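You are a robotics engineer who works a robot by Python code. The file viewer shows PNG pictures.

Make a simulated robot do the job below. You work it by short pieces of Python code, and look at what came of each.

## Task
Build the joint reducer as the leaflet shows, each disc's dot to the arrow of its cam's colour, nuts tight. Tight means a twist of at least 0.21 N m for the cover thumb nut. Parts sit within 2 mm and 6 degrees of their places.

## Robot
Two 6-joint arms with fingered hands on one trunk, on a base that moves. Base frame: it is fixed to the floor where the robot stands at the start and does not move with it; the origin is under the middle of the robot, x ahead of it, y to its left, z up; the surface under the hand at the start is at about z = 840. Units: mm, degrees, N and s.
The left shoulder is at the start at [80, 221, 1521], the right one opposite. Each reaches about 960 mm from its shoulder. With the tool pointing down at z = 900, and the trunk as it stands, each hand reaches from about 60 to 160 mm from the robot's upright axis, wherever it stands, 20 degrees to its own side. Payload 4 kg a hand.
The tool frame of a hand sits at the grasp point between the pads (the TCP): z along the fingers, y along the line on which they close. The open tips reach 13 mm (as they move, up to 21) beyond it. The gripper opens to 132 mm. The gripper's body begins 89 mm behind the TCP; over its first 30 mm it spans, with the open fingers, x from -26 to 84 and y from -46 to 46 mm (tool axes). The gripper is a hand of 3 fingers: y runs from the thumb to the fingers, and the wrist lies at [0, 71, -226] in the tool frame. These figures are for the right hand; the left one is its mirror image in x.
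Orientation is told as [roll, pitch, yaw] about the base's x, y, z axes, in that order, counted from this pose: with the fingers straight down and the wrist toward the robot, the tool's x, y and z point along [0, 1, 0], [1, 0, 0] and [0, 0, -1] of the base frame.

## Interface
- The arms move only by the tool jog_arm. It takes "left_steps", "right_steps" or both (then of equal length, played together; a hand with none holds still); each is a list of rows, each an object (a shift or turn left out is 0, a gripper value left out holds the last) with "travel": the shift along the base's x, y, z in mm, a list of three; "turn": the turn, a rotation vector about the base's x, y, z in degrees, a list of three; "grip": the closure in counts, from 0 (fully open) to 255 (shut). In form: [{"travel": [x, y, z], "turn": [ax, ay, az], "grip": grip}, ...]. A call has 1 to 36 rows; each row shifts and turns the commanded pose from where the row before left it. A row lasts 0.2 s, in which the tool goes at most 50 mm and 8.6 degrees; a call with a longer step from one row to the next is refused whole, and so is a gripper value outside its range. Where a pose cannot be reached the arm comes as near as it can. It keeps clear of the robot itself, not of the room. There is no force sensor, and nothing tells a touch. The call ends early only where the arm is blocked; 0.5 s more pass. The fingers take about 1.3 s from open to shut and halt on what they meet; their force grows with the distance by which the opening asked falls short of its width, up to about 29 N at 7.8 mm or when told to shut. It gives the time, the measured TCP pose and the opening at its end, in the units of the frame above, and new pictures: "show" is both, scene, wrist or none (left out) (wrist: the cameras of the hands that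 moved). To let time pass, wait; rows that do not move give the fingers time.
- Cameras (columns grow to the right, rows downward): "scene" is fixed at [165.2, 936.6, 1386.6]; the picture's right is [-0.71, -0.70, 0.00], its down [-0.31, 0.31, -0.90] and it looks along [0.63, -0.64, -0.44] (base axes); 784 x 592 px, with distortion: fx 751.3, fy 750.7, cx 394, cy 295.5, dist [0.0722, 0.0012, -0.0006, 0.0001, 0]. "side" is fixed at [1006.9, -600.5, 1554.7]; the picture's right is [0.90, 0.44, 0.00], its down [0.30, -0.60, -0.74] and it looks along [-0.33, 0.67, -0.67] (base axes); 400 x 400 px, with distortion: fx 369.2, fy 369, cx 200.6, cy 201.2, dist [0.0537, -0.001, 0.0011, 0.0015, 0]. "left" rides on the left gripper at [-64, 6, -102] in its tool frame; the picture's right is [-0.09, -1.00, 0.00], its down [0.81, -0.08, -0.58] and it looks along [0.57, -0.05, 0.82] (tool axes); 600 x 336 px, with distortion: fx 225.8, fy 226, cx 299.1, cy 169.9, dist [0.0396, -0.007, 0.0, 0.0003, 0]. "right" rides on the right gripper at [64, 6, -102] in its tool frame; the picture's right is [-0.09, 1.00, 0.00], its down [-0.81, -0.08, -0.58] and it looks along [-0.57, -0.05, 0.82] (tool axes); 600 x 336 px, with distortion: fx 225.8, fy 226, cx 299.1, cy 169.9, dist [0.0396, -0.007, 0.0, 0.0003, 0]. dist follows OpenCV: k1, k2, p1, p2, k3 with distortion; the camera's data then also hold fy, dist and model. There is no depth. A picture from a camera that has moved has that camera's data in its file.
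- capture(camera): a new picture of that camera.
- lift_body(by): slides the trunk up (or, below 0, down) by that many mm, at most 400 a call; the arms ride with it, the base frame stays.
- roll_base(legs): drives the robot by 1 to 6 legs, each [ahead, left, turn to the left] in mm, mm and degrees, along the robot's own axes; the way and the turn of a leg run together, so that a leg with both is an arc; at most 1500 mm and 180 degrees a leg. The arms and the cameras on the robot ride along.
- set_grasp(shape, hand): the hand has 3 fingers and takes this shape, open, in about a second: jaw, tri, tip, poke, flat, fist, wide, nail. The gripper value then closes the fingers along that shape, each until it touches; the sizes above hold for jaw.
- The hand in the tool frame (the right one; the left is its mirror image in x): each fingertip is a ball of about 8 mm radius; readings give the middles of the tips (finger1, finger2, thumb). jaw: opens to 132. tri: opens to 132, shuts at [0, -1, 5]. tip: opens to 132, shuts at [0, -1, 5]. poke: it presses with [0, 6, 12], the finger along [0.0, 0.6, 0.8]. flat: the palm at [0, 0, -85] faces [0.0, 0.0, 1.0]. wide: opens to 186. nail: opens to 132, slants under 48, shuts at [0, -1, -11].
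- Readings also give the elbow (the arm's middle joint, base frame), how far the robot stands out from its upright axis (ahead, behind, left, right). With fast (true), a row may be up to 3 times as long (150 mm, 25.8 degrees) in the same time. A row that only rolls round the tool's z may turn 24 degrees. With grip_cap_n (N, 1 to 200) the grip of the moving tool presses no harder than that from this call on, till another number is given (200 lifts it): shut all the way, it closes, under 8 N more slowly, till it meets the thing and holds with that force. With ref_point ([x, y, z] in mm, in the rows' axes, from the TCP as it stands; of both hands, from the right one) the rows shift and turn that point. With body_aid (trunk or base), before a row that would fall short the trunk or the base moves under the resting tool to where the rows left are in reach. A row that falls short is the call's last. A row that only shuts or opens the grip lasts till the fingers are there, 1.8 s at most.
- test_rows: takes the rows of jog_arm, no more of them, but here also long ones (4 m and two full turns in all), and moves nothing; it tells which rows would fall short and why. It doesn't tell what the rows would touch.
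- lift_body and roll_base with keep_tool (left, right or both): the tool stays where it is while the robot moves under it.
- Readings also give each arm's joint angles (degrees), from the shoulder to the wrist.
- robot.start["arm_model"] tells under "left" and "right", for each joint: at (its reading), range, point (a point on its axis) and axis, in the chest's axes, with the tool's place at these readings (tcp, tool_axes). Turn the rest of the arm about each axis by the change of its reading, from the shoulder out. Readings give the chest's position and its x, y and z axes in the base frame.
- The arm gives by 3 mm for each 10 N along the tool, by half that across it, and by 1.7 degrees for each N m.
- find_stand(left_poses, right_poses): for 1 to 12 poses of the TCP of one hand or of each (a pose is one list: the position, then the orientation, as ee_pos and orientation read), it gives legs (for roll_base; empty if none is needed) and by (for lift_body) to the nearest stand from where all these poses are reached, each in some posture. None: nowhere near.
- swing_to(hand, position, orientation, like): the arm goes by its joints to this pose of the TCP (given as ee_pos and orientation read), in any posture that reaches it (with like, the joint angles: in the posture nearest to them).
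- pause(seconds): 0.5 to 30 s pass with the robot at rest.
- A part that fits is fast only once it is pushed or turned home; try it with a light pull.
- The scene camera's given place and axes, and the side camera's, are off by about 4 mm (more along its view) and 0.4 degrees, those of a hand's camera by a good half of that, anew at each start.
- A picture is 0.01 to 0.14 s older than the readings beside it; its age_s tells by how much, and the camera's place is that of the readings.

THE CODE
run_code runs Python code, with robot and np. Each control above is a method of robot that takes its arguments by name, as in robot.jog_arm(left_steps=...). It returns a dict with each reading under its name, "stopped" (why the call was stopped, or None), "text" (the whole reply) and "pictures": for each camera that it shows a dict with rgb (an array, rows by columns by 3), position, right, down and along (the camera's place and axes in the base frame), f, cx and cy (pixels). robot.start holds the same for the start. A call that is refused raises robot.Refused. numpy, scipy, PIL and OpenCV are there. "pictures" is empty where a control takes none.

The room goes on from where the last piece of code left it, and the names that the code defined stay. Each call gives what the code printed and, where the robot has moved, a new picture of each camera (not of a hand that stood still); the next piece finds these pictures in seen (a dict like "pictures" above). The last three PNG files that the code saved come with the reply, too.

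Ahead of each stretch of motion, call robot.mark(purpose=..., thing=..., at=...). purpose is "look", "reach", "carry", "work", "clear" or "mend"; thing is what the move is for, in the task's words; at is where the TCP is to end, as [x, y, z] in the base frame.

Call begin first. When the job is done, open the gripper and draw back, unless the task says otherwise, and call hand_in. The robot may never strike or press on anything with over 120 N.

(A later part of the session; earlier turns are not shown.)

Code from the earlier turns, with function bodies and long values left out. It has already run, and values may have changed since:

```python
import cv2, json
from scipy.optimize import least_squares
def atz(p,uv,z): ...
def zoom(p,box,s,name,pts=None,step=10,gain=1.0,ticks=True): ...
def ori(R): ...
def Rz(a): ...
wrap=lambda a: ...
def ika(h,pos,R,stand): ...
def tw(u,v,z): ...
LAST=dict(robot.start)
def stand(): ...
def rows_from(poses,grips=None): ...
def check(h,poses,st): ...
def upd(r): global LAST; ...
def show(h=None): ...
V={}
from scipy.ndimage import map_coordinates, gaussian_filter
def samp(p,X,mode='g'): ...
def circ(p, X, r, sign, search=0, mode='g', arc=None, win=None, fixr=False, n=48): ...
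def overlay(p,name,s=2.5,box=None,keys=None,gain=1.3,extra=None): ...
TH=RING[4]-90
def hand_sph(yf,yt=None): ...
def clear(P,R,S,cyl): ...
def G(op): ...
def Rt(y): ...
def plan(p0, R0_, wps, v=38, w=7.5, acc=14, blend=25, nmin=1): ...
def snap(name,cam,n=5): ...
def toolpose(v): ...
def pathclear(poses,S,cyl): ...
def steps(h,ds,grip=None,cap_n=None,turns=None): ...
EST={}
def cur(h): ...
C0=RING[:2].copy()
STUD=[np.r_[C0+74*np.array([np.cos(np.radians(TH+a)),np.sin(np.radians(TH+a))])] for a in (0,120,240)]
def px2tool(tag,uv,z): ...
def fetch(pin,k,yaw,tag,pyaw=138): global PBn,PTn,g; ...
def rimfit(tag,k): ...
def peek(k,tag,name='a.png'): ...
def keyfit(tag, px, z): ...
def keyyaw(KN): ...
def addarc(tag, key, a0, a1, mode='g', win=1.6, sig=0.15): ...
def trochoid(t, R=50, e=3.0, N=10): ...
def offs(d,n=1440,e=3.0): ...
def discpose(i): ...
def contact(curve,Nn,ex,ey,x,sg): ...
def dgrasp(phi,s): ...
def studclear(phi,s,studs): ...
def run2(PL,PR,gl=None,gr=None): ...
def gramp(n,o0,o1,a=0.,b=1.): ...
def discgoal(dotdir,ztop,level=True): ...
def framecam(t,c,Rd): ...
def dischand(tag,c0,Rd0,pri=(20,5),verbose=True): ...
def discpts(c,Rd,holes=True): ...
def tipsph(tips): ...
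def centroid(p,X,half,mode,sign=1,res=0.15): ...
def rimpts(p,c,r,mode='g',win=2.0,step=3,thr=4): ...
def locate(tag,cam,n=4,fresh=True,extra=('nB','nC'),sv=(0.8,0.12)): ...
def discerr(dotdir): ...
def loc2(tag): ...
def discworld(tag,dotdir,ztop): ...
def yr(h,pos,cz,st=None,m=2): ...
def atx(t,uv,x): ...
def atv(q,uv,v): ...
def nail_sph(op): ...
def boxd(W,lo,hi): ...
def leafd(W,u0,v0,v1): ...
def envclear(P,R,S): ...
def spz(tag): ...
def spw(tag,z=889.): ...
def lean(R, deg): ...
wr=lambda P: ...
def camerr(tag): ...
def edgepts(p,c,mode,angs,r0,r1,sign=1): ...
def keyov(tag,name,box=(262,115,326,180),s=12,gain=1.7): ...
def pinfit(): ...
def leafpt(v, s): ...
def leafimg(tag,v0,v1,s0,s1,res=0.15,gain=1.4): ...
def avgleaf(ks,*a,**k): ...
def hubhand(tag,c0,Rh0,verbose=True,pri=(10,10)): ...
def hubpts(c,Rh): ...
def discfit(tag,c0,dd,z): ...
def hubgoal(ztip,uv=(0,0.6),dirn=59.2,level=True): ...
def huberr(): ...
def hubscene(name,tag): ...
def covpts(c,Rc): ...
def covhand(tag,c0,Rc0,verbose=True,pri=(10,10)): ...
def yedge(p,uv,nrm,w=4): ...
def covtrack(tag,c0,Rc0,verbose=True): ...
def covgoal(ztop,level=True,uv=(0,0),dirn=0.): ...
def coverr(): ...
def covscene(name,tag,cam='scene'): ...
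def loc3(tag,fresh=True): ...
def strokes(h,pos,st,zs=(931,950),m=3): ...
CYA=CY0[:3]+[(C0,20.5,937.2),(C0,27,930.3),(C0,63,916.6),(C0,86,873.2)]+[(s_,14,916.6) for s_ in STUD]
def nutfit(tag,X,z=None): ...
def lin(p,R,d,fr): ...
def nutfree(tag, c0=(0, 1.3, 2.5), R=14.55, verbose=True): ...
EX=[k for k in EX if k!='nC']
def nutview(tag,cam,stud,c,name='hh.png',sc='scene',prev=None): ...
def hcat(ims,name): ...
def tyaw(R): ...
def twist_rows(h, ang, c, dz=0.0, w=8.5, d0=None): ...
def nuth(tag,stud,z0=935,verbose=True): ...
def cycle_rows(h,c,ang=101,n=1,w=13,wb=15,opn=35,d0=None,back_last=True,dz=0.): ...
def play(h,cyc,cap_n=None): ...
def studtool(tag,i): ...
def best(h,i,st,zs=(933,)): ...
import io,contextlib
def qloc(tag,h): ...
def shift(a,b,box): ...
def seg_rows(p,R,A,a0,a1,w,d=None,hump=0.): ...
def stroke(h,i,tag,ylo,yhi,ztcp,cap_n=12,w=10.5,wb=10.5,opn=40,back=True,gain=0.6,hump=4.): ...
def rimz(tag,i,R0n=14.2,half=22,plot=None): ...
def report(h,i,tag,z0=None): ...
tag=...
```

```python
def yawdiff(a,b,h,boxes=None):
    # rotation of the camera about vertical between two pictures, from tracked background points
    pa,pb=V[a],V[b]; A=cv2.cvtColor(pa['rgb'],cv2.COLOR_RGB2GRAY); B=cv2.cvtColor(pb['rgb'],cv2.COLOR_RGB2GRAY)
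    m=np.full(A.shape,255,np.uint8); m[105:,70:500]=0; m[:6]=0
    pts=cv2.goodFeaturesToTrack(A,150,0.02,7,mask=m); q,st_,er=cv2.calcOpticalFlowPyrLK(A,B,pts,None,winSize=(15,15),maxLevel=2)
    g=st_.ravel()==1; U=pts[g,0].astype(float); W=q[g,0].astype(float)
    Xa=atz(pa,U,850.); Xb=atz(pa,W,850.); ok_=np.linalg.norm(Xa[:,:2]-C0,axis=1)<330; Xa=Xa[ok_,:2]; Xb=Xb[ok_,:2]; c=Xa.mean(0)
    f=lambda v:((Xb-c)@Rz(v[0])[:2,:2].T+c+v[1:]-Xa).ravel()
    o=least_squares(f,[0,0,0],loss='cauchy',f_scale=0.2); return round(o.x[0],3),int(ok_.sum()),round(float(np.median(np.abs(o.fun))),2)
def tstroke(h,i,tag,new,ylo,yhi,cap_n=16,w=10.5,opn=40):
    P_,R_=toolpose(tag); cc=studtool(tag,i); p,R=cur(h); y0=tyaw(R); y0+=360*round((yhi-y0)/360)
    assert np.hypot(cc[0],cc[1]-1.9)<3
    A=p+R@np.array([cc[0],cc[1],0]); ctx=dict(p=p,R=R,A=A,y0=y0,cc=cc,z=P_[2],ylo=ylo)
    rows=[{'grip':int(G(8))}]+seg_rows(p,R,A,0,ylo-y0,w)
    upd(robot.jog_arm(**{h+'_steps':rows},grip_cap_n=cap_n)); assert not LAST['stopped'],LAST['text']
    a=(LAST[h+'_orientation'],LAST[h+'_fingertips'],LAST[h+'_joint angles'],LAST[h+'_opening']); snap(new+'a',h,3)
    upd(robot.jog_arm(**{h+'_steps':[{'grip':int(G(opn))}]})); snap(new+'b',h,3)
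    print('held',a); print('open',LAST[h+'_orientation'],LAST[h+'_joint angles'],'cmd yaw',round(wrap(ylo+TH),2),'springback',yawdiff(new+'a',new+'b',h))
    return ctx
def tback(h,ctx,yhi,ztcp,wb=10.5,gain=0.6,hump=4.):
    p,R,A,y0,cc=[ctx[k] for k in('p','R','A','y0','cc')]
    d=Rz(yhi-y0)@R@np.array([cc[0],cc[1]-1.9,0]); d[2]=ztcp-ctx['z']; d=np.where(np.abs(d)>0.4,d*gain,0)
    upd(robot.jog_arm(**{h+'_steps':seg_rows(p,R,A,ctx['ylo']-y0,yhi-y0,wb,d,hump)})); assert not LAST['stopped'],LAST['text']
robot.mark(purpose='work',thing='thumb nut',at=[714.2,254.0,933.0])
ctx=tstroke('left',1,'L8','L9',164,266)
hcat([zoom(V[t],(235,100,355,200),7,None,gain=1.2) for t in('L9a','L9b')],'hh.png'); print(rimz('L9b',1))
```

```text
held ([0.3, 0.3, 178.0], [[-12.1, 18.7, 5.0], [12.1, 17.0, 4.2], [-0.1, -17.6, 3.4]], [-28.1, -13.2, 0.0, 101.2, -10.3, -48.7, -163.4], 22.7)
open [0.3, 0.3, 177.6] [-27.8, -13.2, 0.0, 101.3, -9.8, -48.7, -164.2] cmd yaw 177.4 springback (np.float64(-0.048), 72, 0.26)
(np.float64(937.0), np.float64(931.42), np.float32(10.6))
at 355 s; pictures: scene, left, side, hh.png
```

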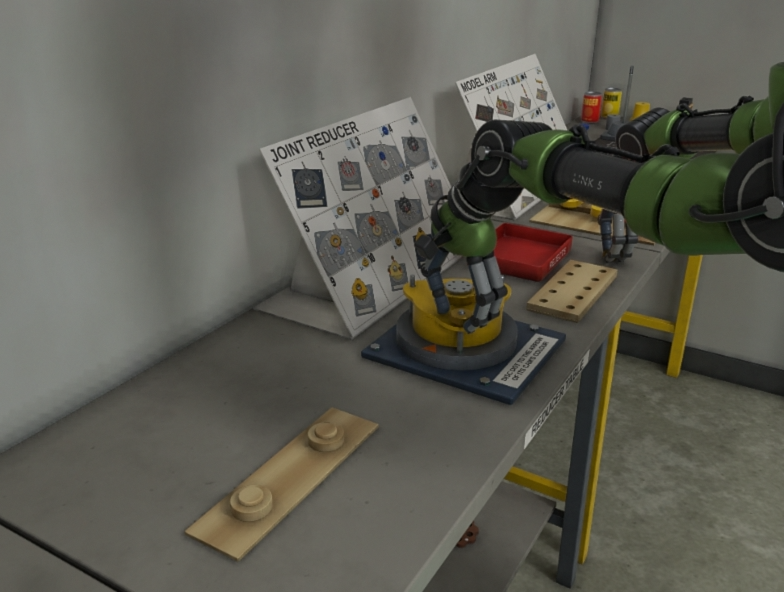

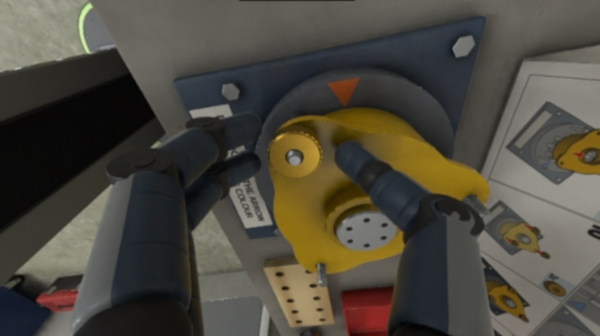

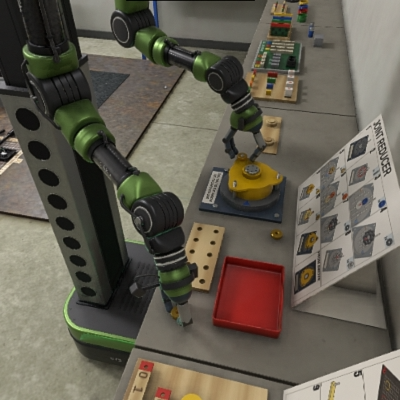

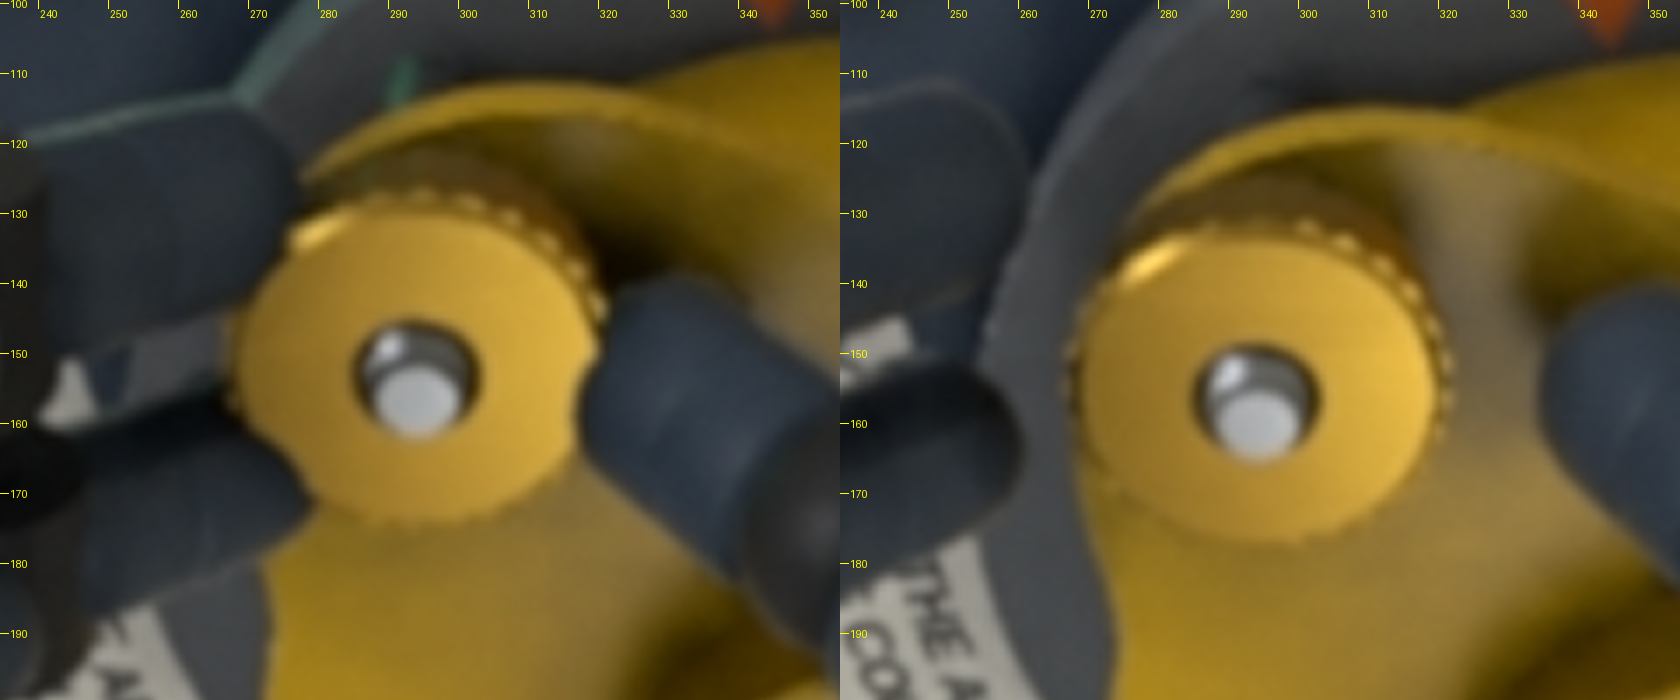

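```python
def qloc2(tag,h):
    with contextlib.redirect_stdout(io.StringIO()):
        for i in range(2): locate(tag,h,fresh=False,extra=EX)
def knurl(tag,i,z,arc=(-80,10),Ns=(24,),r=14.5,plot=False):
    p=V[tag]; Sc=circ(p,np.r_[STUD[i],935.1],3.1,1,search=2.5,mode='g',win=0.9)[0]
    e=p['position'][:2]-Sc[:2]; a0=np.degrees(np.arctan2(e[1],e[0])); th=np.radians(a0+np.arange(arc[0],arc[1],0.5))
    I=np.mean([samp(p,np.c_[Sc[0]+q*np.cos(th),Sc[1]+q*np.sin(th),z+0*th],'g') for q in(r-.3,r,r+.3)],0); I=(I-gaussian_filter(I,16,mode='nearest'))*np.hanning(len(I))**.5
    out=[]
    for N in Ns:
        c=(I*np.exp(1j*N*th)).mean(); out.append((N,round(abs(c),2),round(np.degrees(np.angle(c))/N%(360/N),1)))
    return out
EST0=dict(EST)
for t in('L9a','L9b'):
    qloc2(t,'left'); P_,R_=toolpose(t); print(t,P_.round(2),ori(R_).round(2))
for arc in((-80,10),(-10,80)):
    print(arc,knurl('L9b',1,931.2,arc,Ns=(20,22,23,24,25,26,28,30,32,36)))
for t in('n11','L9a','L9b'): print(t,knurl(t,1,935.0 if t=='n11' else 931.2,(-70,0)),knurl(t,1,935.0 if t=='n11' else 931.2,(0,70)),rimz(t,1))
```

```text
L9a [714.52 253.42 933.66] [  0.31   0.23 177.95]
L9b [714.33 255.73 934.08] [  0.29   0.21 177.66]
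(-80, 10) [(20, np.float64(0.57), np.float64(12.4)), (22, np.float64(0.02), np.float64(4.1)), (23, np.float64(0.47), np.float64(8.8)), (24, np.float64(1.05), np.float64(10.4)), (25, np.float64(1.68), np.float64(11.9)), (26, np.float64(2.28), np.float64(13.4)), (28, np.float64(2.99), np.float64(3.1)), (30, np.float64(2.72), np.float64(6.3)), (32, np.float64(1.71), np.float64(9.1)), (36, np.float64(0.06), np.float64(2.8))]
(-10, 80) [(20, np.float64(0.6), np.float64(1.4)), (22, np.float64(0.24), np.float64(11.9)), (23, np.float64(0.11), np.float64(14.7)), (24, np.float64(0.16), np.float64(1.3)), (25, np.float64(0.24), np.float64(5.2)), (26, np.float64(0.31), np.float64(9.0)), (28, np.float64(0.42), np.float64(3.2)), (30, np.float64(0.48), np.float64(10.7)), (32, np.float64(0.39), np.float64(6.7)), (36, np.float64(0.1), np.float64(1.8))]
n11 [(24, np.float64(0.89), np.float64(10.7))] [(24, np.float64(0.8), np.float64(11.0))] (np.float64(938.26), np.float64(935.78), np.float32(35.9))
L9a [(24, np.float64(1.1), np.float64(8.0))] [(24, np.float64(1.48), np.float64(8.6))] (np.float64(936.78), np.float64(931.56), np.float32(11.2))
L9b [(24, np.float64(1.57), np.float64(9.8))] [(24, np.float64(0.08), np.float64(0.1))] (np.float64(936.99), np.float64(931.31), np.float32(8.7))
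at 355 s; pictures: none, as the robot has not moved
```

```python
def endview(new,h,i,z,arc=(-80,10)):
    ys=[]
    for t in(new+'a',new+'b'):
        qloc2(t,h); P_,R_=toolpose(t); ys.append(ori(R_)[2]); print(t,P_.round(2),ori(R_).round(2),'knurl',[tuple(float(x) for x in k) for k in knurl(t,i,z,arc,Ns=(28,))],'z',[float(x) for x in rimz(t,i)[:2]])
    print('springback',round(wrap(ys[0]-ys[1]),2))
robot.mark(purpose='work',thing='thumb nut',at=[714.2,254.0,933.0])
tback('left',ctx,260.5,932.8); report('left',1,'L9')
ctx=tstroke('left',1,'L9','L10',164,260.5)
endview('L9','left',1,931.2); endview('L10','left',1,930.9)
hcat([zoom(V[t],(255,112,335,190),7,None,gain=1.2) for t in('L9b','L10a','L10b')],'hh.png')
```

```text
L9 t 358.8 tcp z 933.42 yaw 260.6 stud in tool [ 0.41  2.6  -1.69] nut z [931.15, 931.17, 52.29999923706055] open 39.9
held ([0.4, 0.1, 177.9], [[-12.3, 25.7, 7.3], [11.3, 6.1, 1.6], [0.1, -14.0, 2.2]], [-28.6, -12.5, 0.0, 100.5, -10.4, -49.0, -162.8], 17.4)
open [0.1, -0.1, 177.5] [-27.9, -12.7, 0.0, 100.7, -10.0, -49.0, -164.3] cmd yaw 177.4 springback (np.float64(-1.235), 63, 0.57)
L9a [714.51 253.44 933.66] [  0.32   0.24 177.95] knurl [(28.0, 2.92, 1.4)] z [936.78, 931.56]
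L9b [714.33 255.71 934.08] [  0.27   0.2  177.66] knurl [(28.0, 3.0, 3.1)] z [936.99, 931.31]
springback 0.29
L10a [717.39 246.59 933.06] [  0.19   0.04 178.04] knurl [(28.0, 1.88, 7.9)] z [937.57, 931.3]
L10b [716.82 254.71 932.91] [ -0.26  -0.12 177.49] knurl [(28.0, 2.4, 9.0)] z [937.14, 931.31]
springback 0.56
at 364 s; pictures: scene, side, hh.png
```

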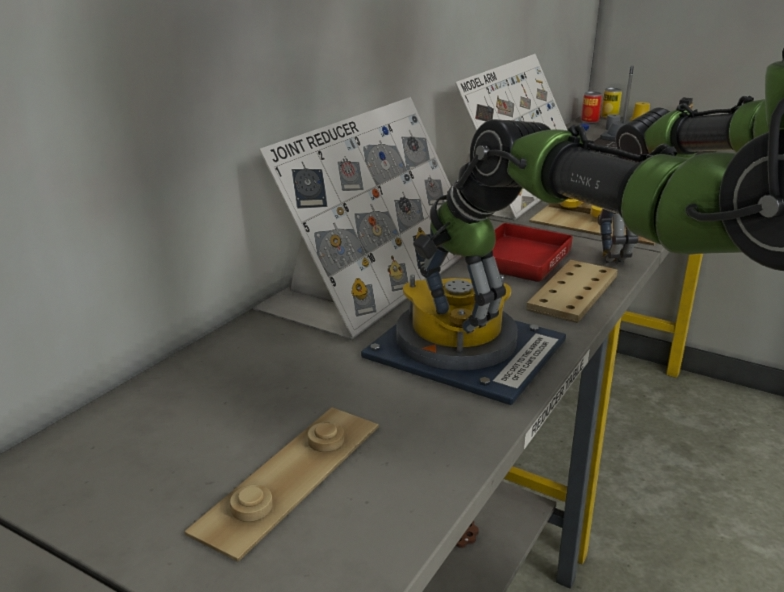

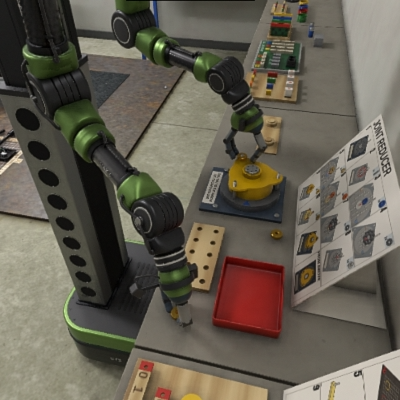

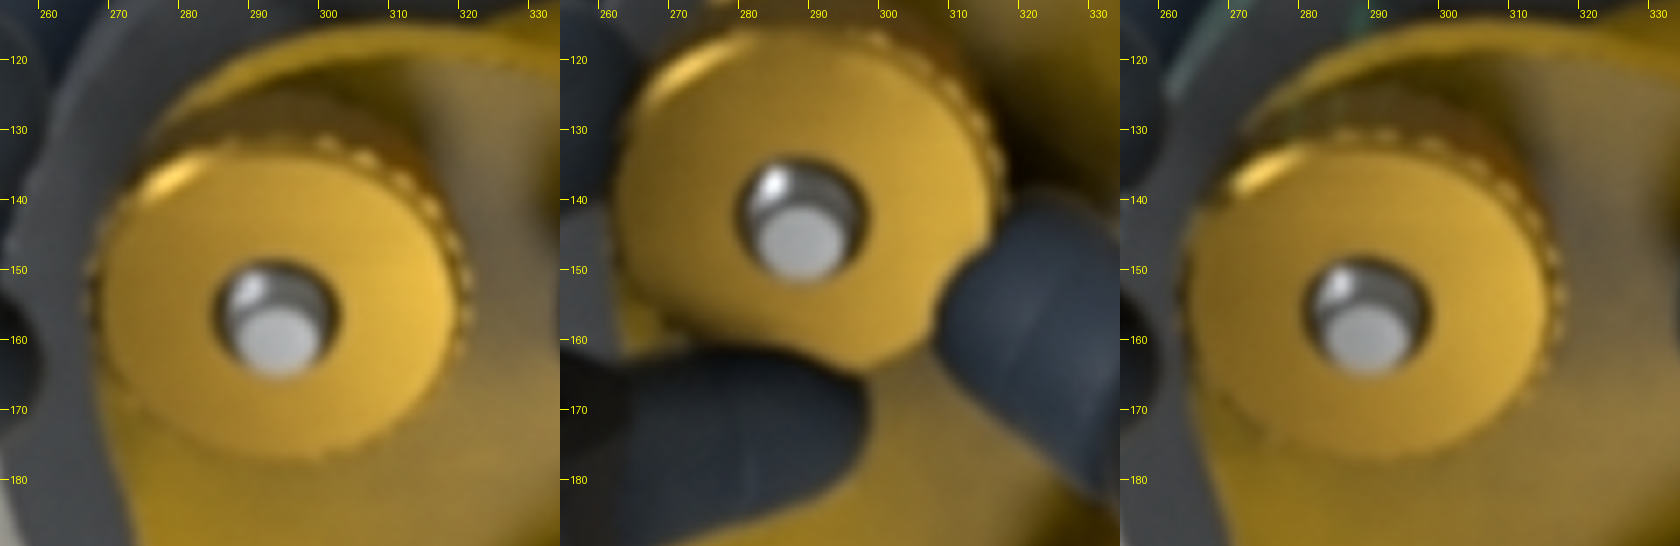

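```python
def regrip(h,i,tag,y1,ztcp,gain=0.8,w=9,hump=2.):
    P_,R_=toolpose(tag); cc=studtool(tag,i); p,R=P_,R_; y0=tyaw(R); y0+=360*round((y1-y0)/360)
    A=p+R@np.array([cc[0],cc[1],0]); d=Rz(y1-y0)@R@np.array([cc[0],cc[1]-1.9,0]); d[2]=ztcp-P_[2]; print('stud in tool',cc.round(2),'corr',d.round(2))
    upd(robot.jog_arm(**{h+'_steps':seg_rows(p,R,A,0,y1-y0,w,d*gain,hump)})); assert not LAST['stopped'],LAST['text']
robot.mark(purpose='work',thing='thumb nut',at=[714.2,254.0,933.0])
regrip('left',1,'L10b',188,932.8); report('left',1,'L10')
print(knurl('L10',1,930.9,(-80,10),Ns=(28,)))
```

```text
stud in tool [ 1.5   4.06 -2.18] corr [-1.46 -2.19 -0.11]
L10 t 365.9 tcp z 933.17 yaw 188.2 stud in tool [ 0.34  2.21 -1.93] nut z [939.22, 931.44, 7.599999904632568] open 39.7
[(28, np.float64(2.67), np.float64(8.5))]
at 366 s; pictures: scene, left, side
```

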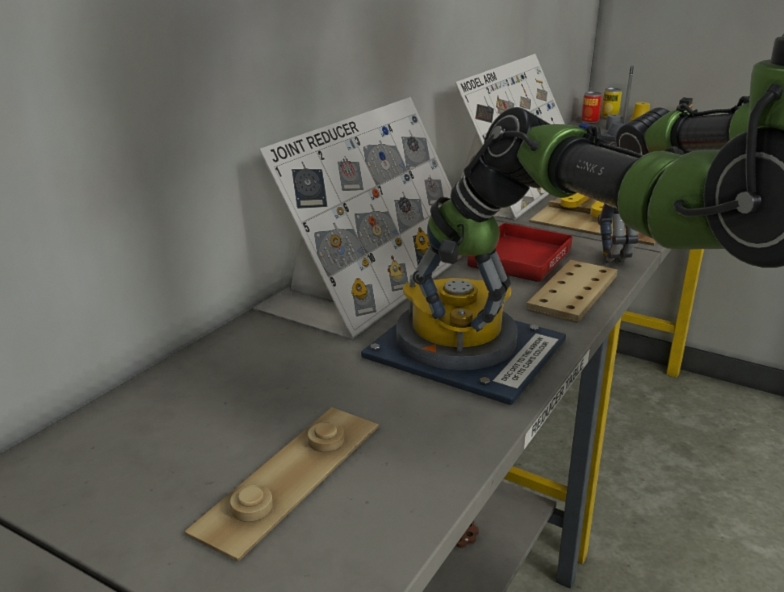

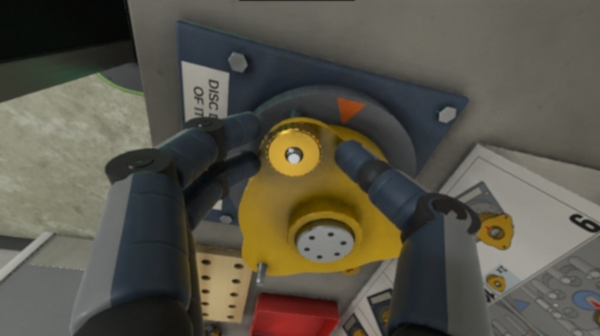

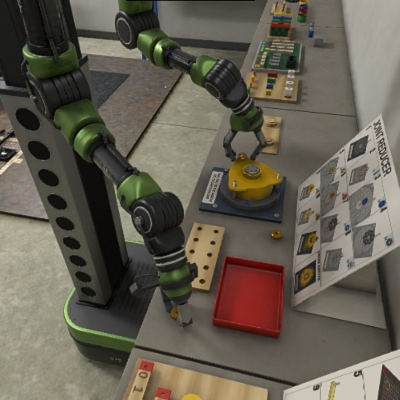

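```python
ctx=tstroke('left',1,'L10','L11',166,188,cap_n=26,w=6)
endview('L11','left',1,930.9)
hcat([zoom(V[t],(255,112,335,190),7,None,gain=1.2) for t in('L10b','L11a','L11b')],'hh.png')
```

```text
held ([0.5, 0.2, 179.6], [[-12.4, 19.0, 5.2], [11.0, 16.3, 5.0], [0.4, -18.7, 3.3]], [-28.6, -13.0, 0.0, 100.9, -12.0, -49.2, -160.6], 22.2)
open [0.3, 0.1, 179.2] [-28.5, -13.1, 0.0, 101.1, -11.5, -49.2, -161.4] cmd yaw 179.4 springback (np.float64(-0.358), 68, 0.13)
L11a [714.41 253.03 932.76] [  0.29   0.13 179.58] knurl [(28.0, 2.14, 7.0)] z [936.67, 931.34]
L11b [713.65 254.2  933.08] [  0.27   0.05 179.11] knurl [(28.0, 2.12, 8.6)] z [936.6, 931.11]
springback 0.47
at 370 s; pictures: scene, left, side, hh.png
```

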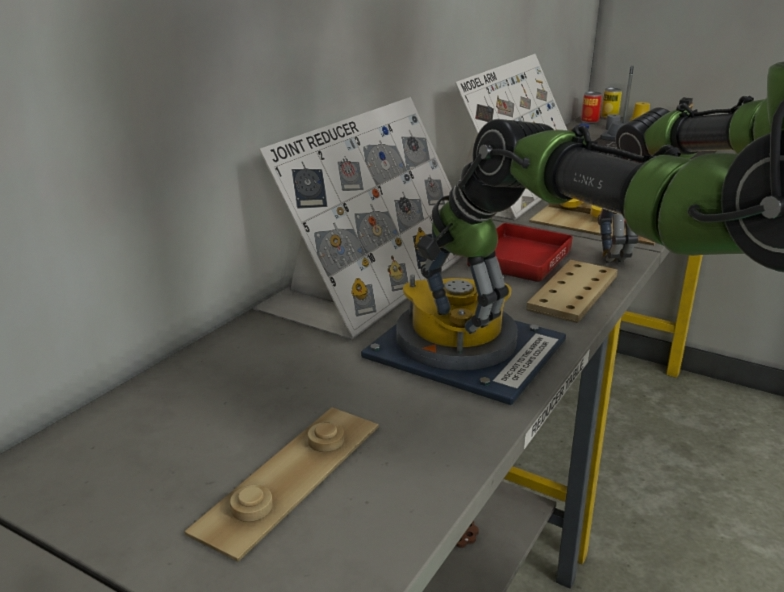

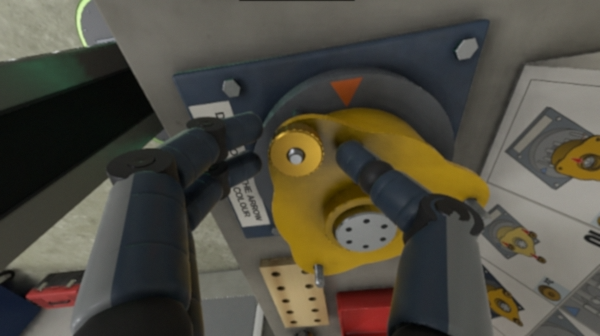

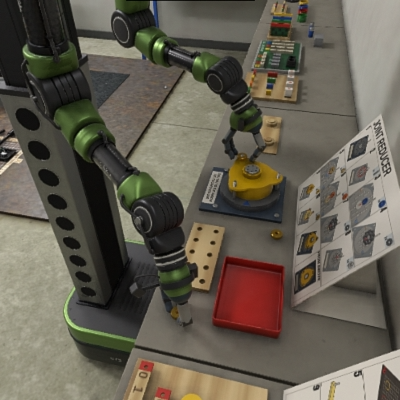

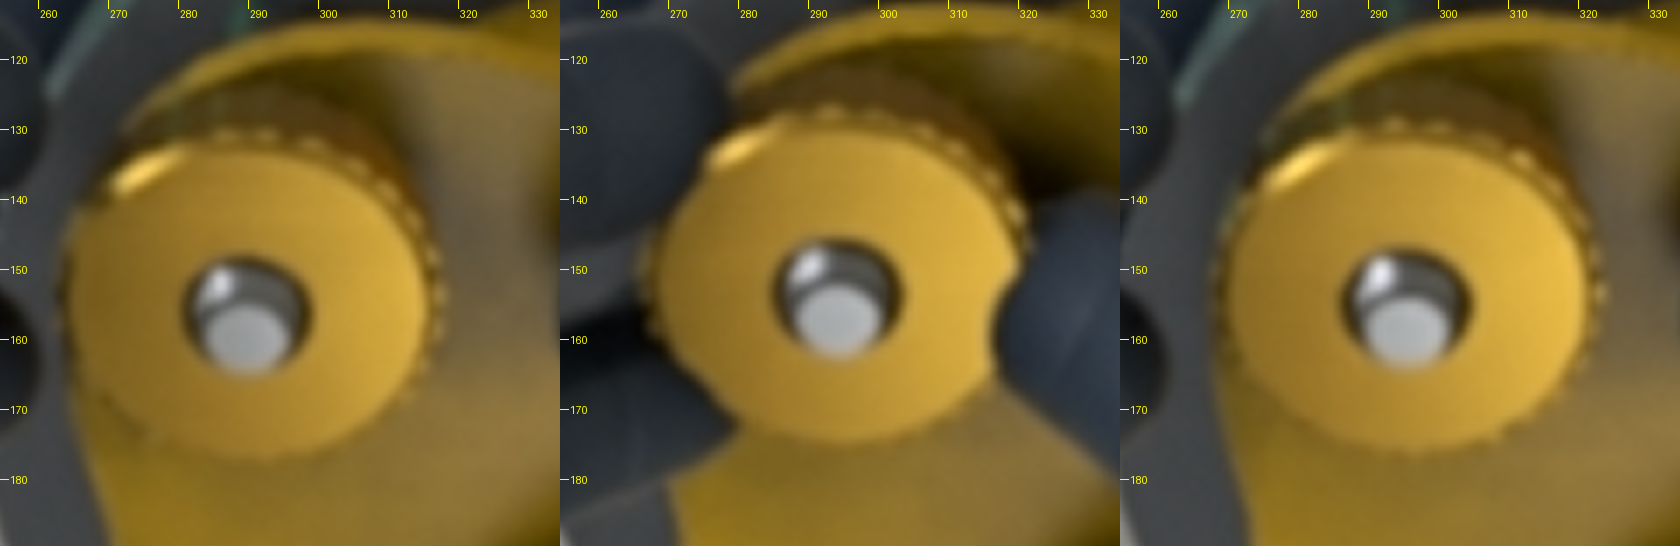

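```python
st=stand(); st[3]=1582
for i,ys in((2,(88,92,96,100,190,194,198,202,206)),(0,(70,75,80,190,195,200))):
    for y in ys: print(i,y,ika('right',np.r_[STUD[i],934],Rt(y),st)[0].round(1),ika('right',np.r_[STUD[i],958],Rt(y),st)[0].round(1))
print(nutfree('r8',(-1,2.5,2.5)))
cy=[c for i,c in enumerate(CYA) if i not in(2,5,7,8,9)]
for y in(90,100,110,150,196): print(y,round(clear(np.r_[STUD[2],933]-Rt(y)@[0,1.9,0],Rt(y),hand_sph(28.5),cy),1))
print(LAST['right_joint angles'])
```

```text
2 88 [ -34.3    2.6   85.4  -33.5 -110.9  -59.1] [ -34.3    2.2   89.9  -34.4 -114.3  -61.5]
2 92 [ -34.7    2.    86.1  -34.7 -109.   -62.3] [ -34.7    1.6   90.6  -35.6 -112.3  -64.8]
2 96 [ -35.1    1.3   86.9  -35.8 -107.   -65.5] [ -35.1    0.9   91.4  -36.6 -110.3  -68. ]
2 100 [ -35.4    0.6   87.7  -36.8 -104.9  -68.6] [ -35.4    0.2   92.1  -37.5 -108.1  -71.1]
2 190 [ -28.9  -13.5  101.6  -15.9  -50.8 -154.8] [ -28.9  -13.9  106.   -15.1  -54.6 -156.1]
2 194 [ -28.   -13.7  101.8  -12.1  -49.6 -161. ] [ -28.   -14.1  106.2  -11.4  -53.5 -162. ]
2 198 [ -27.   -13.9  101.9   -8.   -48.7 -167.4] [ -27.   -14.3  106.3   -7.6  -52.6 -168.1]
2 202 [ -26.   -14.   102.    -3.8  -48.2 -174.1] [ -26.   -14.4  106.4   -3.6  -52.1 -174.4]
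2 206 [-25.  -14.  102.    0.5 -48.  179.2] [-25.  -14.4 106.4   0.5 -52.  179.3]
0 70 [ -31.5   28.9   48.4  -24.8 -108.9  -39.5] [ -31.5   27.2   55.2  -25.6 -113.6  -41.9]
0 75 [ -32.    27.9   50.   -27.1 -107.5  -43.9] [ -32.    26.4   56.6  -28.  -112.1  -46.5]
0 80 [ -32.5   26.9   51.6  -29.3 -106.   -48.3] [ -32.5   25.5   58.   -30.2 -110.3  -50.9]
0 190 [ -29.1    6.2   81.1  -16.3  -50.1 -154.2] [ -29.1    5.7   85.7  -15.4  -54.1 -155.6]
0 195 [ -28.3    5.9   81.5  -11.7  -48.8 -161.7] [ -28.3    5.4   86.1  -11.   -52.8 -162.7]
0 200 [ -27.5    5.7   81.7   -6.8  -47.9 -169.4] [ -27.5    5.3   86.3   -6.4  -52.  -170. ]
(array([-1.00229862,  2.31990972,  2.50078039]), 14.727525606370232, 0.13120518250461446, np.float64(0.6770833333333334))
90 6.8
100 9.1
110 12.7
150 32.5
196 18.7
[35.2, -13.9, 0.0, 88.5, -18.3, -37.1, -152.0]
at 370 s; pictures: none, as the robot has not moved
```

```python
NR=np.array([-0.4,2.3,1.7])
pR,RR=cur('right'); R2=Rt(195); tgtR=np.r_[STUD[2],957]-R2@NR
PR=plan(pR,RR,[(pR+[0,0,50],None),(np.r_[pR[:2]*0.8+tgtR[:2]*0.2,965],Rt(132)),(np.r_[pR[:2]*0.12+tgtR[:2]*0.88,975],Rt(191)),(tgtR,R2)],v=32,w=7,acc=10,blend=35)
pL,RL=cur('left'); tgtL=tw(20,290,990)
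PL=plan(pL,RL,[(pL+[0,0,42],None),(tgtL,Rt(185))],v=28,acc=9,blend=20)
print(len(PL),len(PR),check('left',PL,stand()),check('right',PR,stand()))
print(np.array([ika('right',p,R,stand())[0][5] for p,R in PR]).round(0)); print(np.array([ika('left',p,R,stand())[0][5] for p,R in PL]).round(0))
SR=np.vstack([tipsph(LAST['right_fingertips']),[[NR[0]+10*np.cos(a),NR[1]+10*np.sin(a),NR[2]+10,5] for a in np.radians(np.arange(0,360,30))]])
print(pathclear(PR,SR,CYA).min().round(1),np.array([envclear(p,R,SR) for p,R in PR]).min(0).round(0))
print(pathclear(PL,hand_sph(28.5),[c for i,c in enumerate(CYA) if i!=1]+[(STUD[1],14.55,935)]).round(0)[:16])
W=lambda P,i:P[min(i,len(P)-1)][0]+P[min(i,len(P)-1)][1]@[0,71,-226]
print(min(np.linalg.norm(W(PL,i)-W(PR,i)) for i in range(len(PR))))
```

```text
14 18 ......!!!!!!!! ..................
[-153. -153. -154. -155. -153. -149. -148. -149. -151. -153. -155. -157. -160. -163. -166. -165. -164. -164.]
[-161. -161. -162. -164. -166. -169. -172. -175. -178.  179.  176.  175.  173.  173.]
8.3 [ 47. 210. 178.]
[ 4.  6.  7.  7.  7.  8. 10. 12. 15. 19. 23. 28. 28. 30. 32. 34.]
371.13646213986004
at 370 s; pictures: none, as the robot has not moved
```

```python
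PL=plan(pL,RL,[(pL+[0,0,42],None),(tgtL,Rt(215))],v=28,acc=9,blend=20)
print(check('left',PL,stand()),np.array([ika('left',p,R,stand())[0][5] for p,R in PL]).round(0), min(np.linalg.norm(W(PL,i)-W(PR,i)) for i in range(len(PR))))
assert set(check('left',PL,stand()))=={'.'}
robot.mark(purpose='carry',thing='thumb nut',at=[float(x) for x in tgtR])
run2(PL,PR)
EX=[k for k in EX if k!='nA']
nutview('p1','right',2,NR,sc='side',prev='r8')
overlay(V['p1'],'ov.png',3,keys=EX,extra=[('s',np.r_[STUD[2],916.6],4),('s',np.r_[STUD[0],935.1],3),('s',np.r_[STUD[1],935.1],3)]); print(nutfree('p1',NR))
```

```text
.............. [-161. -161. -162. -162. -160. -158. -156. -155. -153. -151. -149. -148. -146. -146.] 339.30628592937654
left [716.3 486.6 990. ] err [ 0.9 -0.3  0. ] [0.1, -0.3, -131.8] 39.8 1581.8
right [741.4 128.5 959.5] err [-2.8 -1.4  0.8] [-0.3, 0.0, -151.8] 23.2 1581.8
locate ['ab', 'bb2', 'bb3', 'k0', 'k1', 'k2'] rim 60 inl 43 dv [-0.87  1.69 -0.13 -0.2   0.04  0.04] lm res 0.48
locate ['ab', 'bb2', 'bb3', 'k0', 'k1', 'k2'] rim 59 inl 46 dv [-0.86  2.36  0.26 -0.42  0.05  0.07] lm res 0.43
tool [743.18 130.8  958.91] [   0.14   -0.16 -151.69] nut top if not slipped [740.96 130.06 957.21] d [-1.02  0.85]
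(array([0.18229512, 2.63786508, 1.70236258]), 14.040290589827551, 0.16043591637814458, np.float64(0.4270833333333333))
at 374 s; pictures: scene, right, left, side, hh.png, ov.png
```

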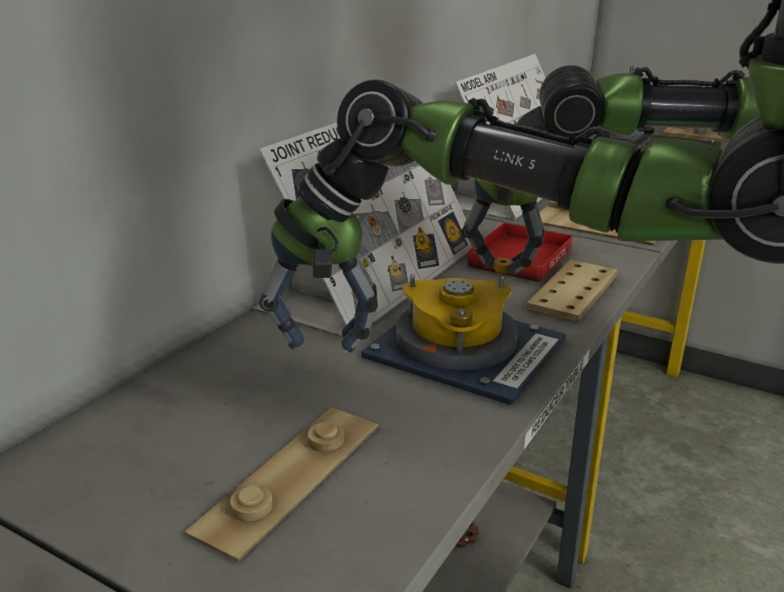

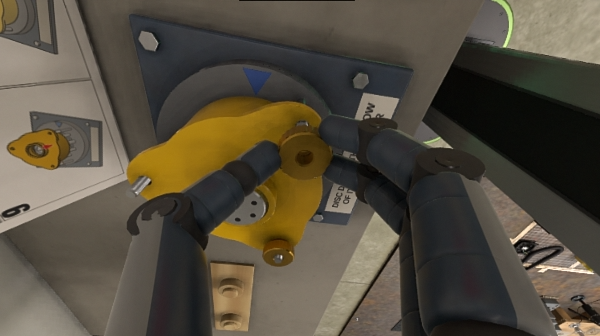

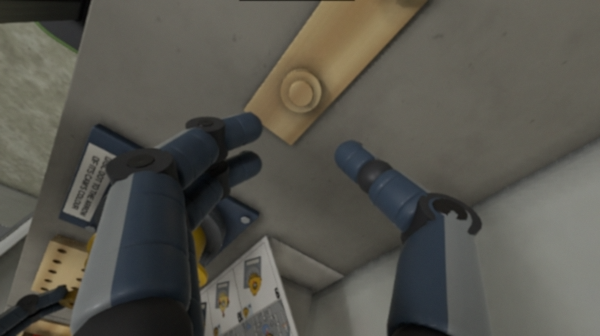

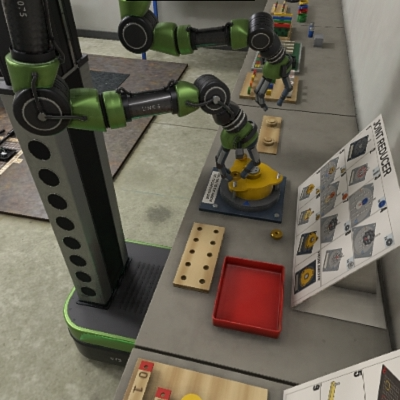

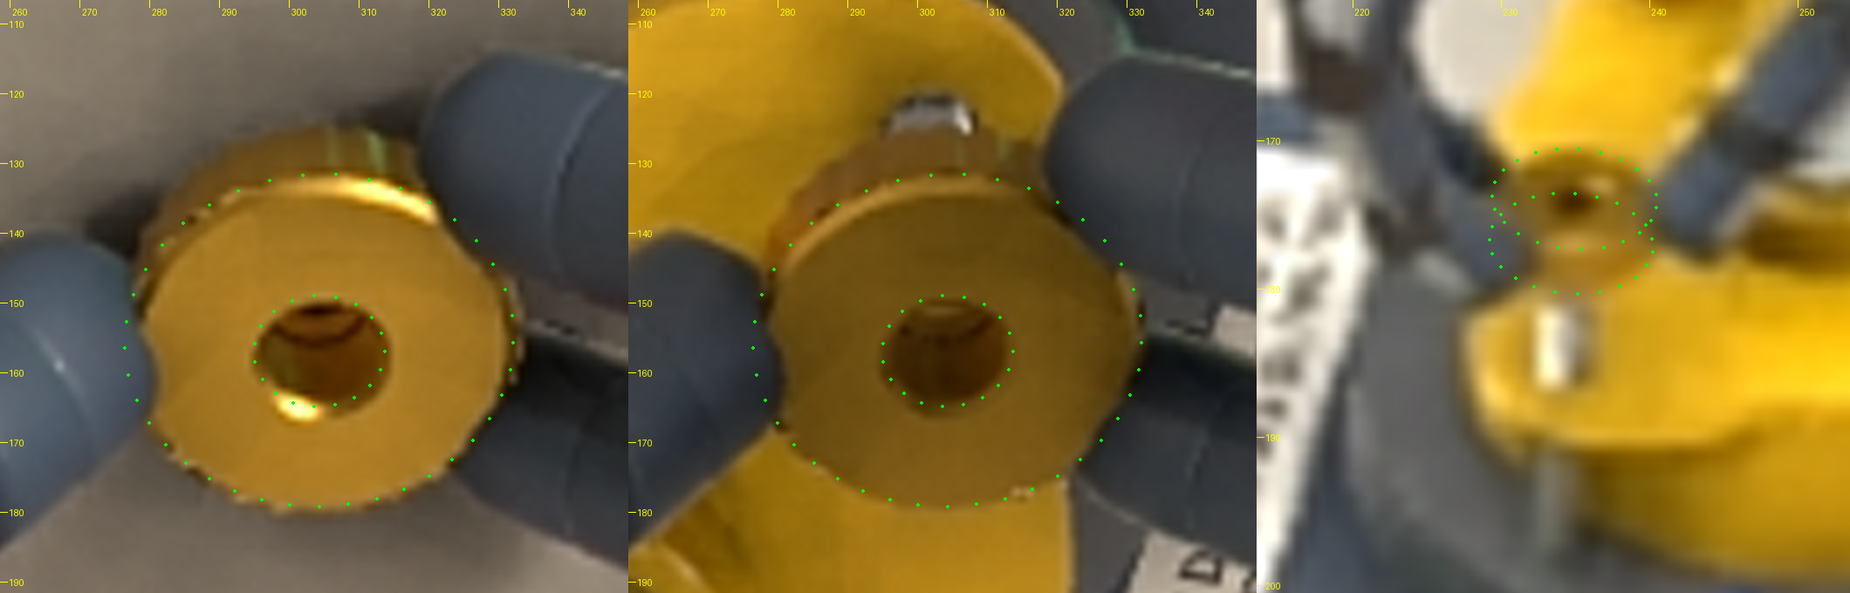

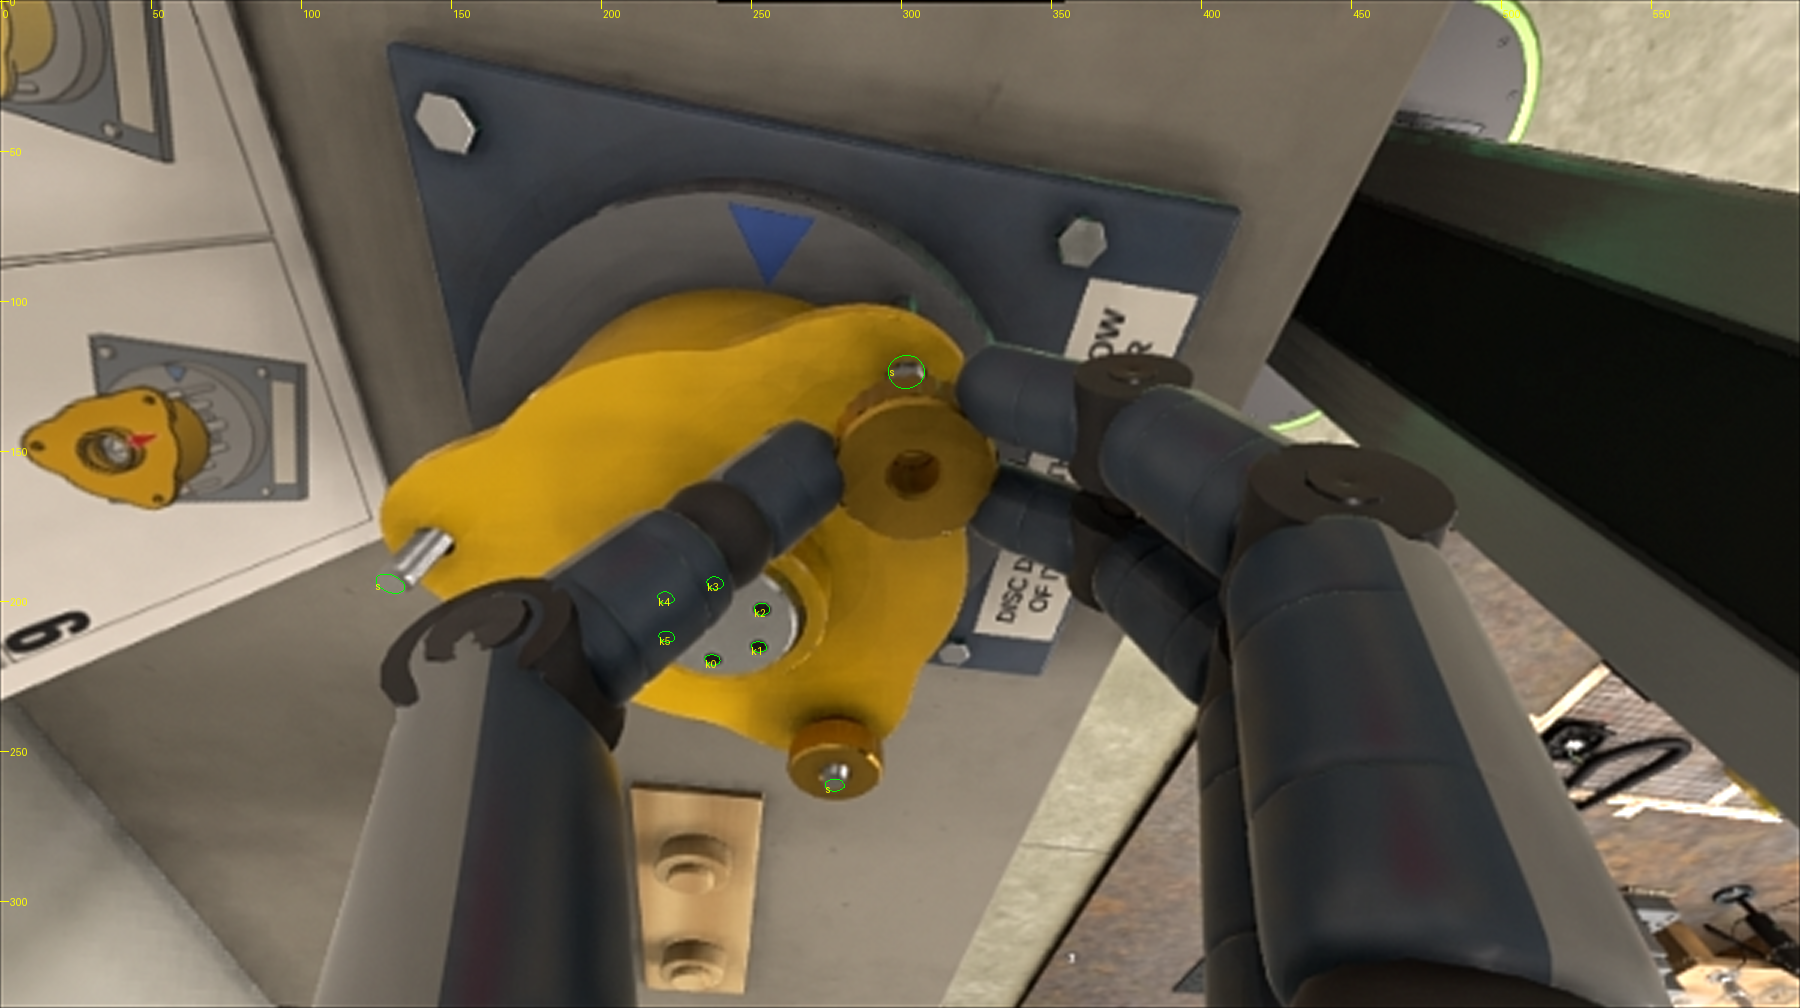

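```python
NR=np.array([-0.7,2.3,1.6]); P_,R_=toolpose('p1'); X=P_+R_@NR; d=np.r_[(STUD[2]-X[:2])*0.85,-7]; print(d)
robot.mark(purpose='carry',thing='thumb nut',at=[float(x) for x in P_+d])
steps('right',[d*0.4,d*0.4,d*0.2])
nutview('p2','right',2,NR,sc='scene',prev='p1')
```

```text
[ 0.98761179 -0.94862411 -7.        ]
moved [ 0.7 -2.2 -8.4] asked [ 1.  -0.9 -7. ] at [743.9 128.6 950.5] open 23.2 
locate ['ab', 'bb2', 'bb3', 'k0', 'k1', 'k2'] rim 60 inl 49 dv [ 0.02  0.65  0.36 -0.08  0.08 -0.03] lm res 0.29
locate ['ab', 'bb2', 'bb3', 'k0', 'k1', 'k2'] rim 60 inl 51 dv [ 0.09  0.5   0.36 -0.03  0.1  -0.01] lm res 0.37
tool [744.24 129.93 951.52] [  -0.15   -0.07 -151.62] nut top if not slipped [741.88 129.45 949.93] d [-0.1   0.25]
at 375 s; pictures: scene, right, side, hh.png
```

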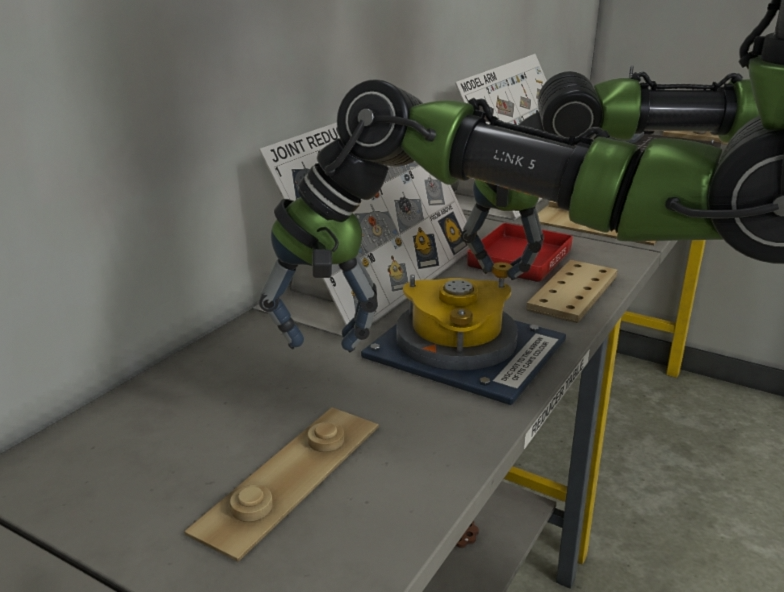

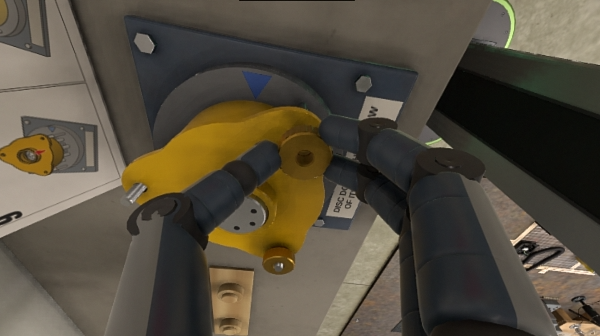

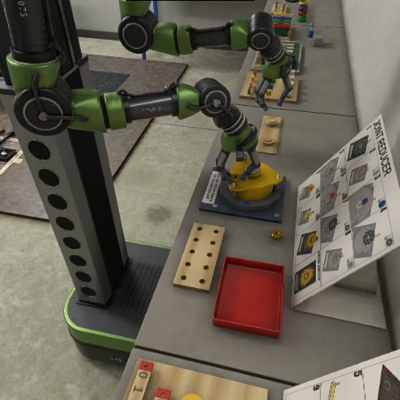

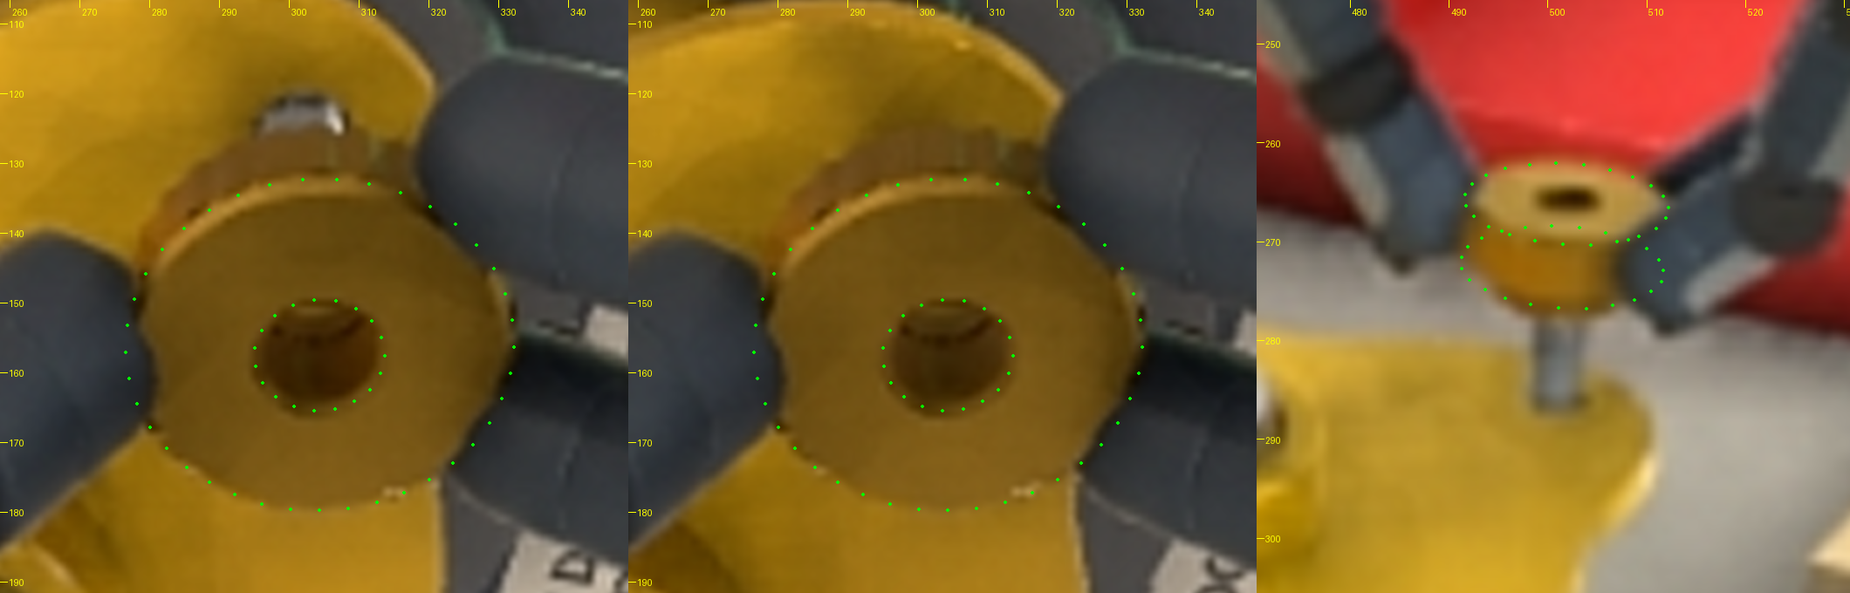

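```python
robot.mark(purpose='carry',thing='thumb nut',at=[744.2,129.7,936.3])
steps('right',[[0,-0.1,-2],[0,0,-3],[0,0,-3.5],[0,0,-3],[0,0,-2.3],[0,0,-1.4]])
nutview('p3','right',2,NR,sc='scene',prev='p2'); print(studtool('p3',2),rimz('p3',2))
```

```text
moved [  0.7  -0.8 -14.3] asked [  0.   -0.1 -15.2] at [744.9 129.1 937.2] open 23.3 
locate ['ab', 'bb2', 'bb3', 'k0', 'k1', 'k2', 'k3', 'k5'] rim 55 inl 45 dv [-0.19  1.27  0.96 -0.08  0.1  -0.01] lm res 0.37
locate ['ab', 'bb2', 'bb3', 'k0', 'k1', 'k2', 'k3', 'k5'] rim 57 inl 48 dv [-0.16  0.75  0.86  0.09  0.11 -0.01] lm res 0.3
tool [744.48 129.77 936.64] [  -0.26   -0.03 -151.63] nut top if not slipped [742.12 129.3  935.04] d [0.14 0.1 ]
[-1.061969    2.35813348  1.5458661 ] (np.float64(935.21), np.float64(935.68), np.float32(23.3))
at 377 s; pictures: scene, right, side, hh.png
```

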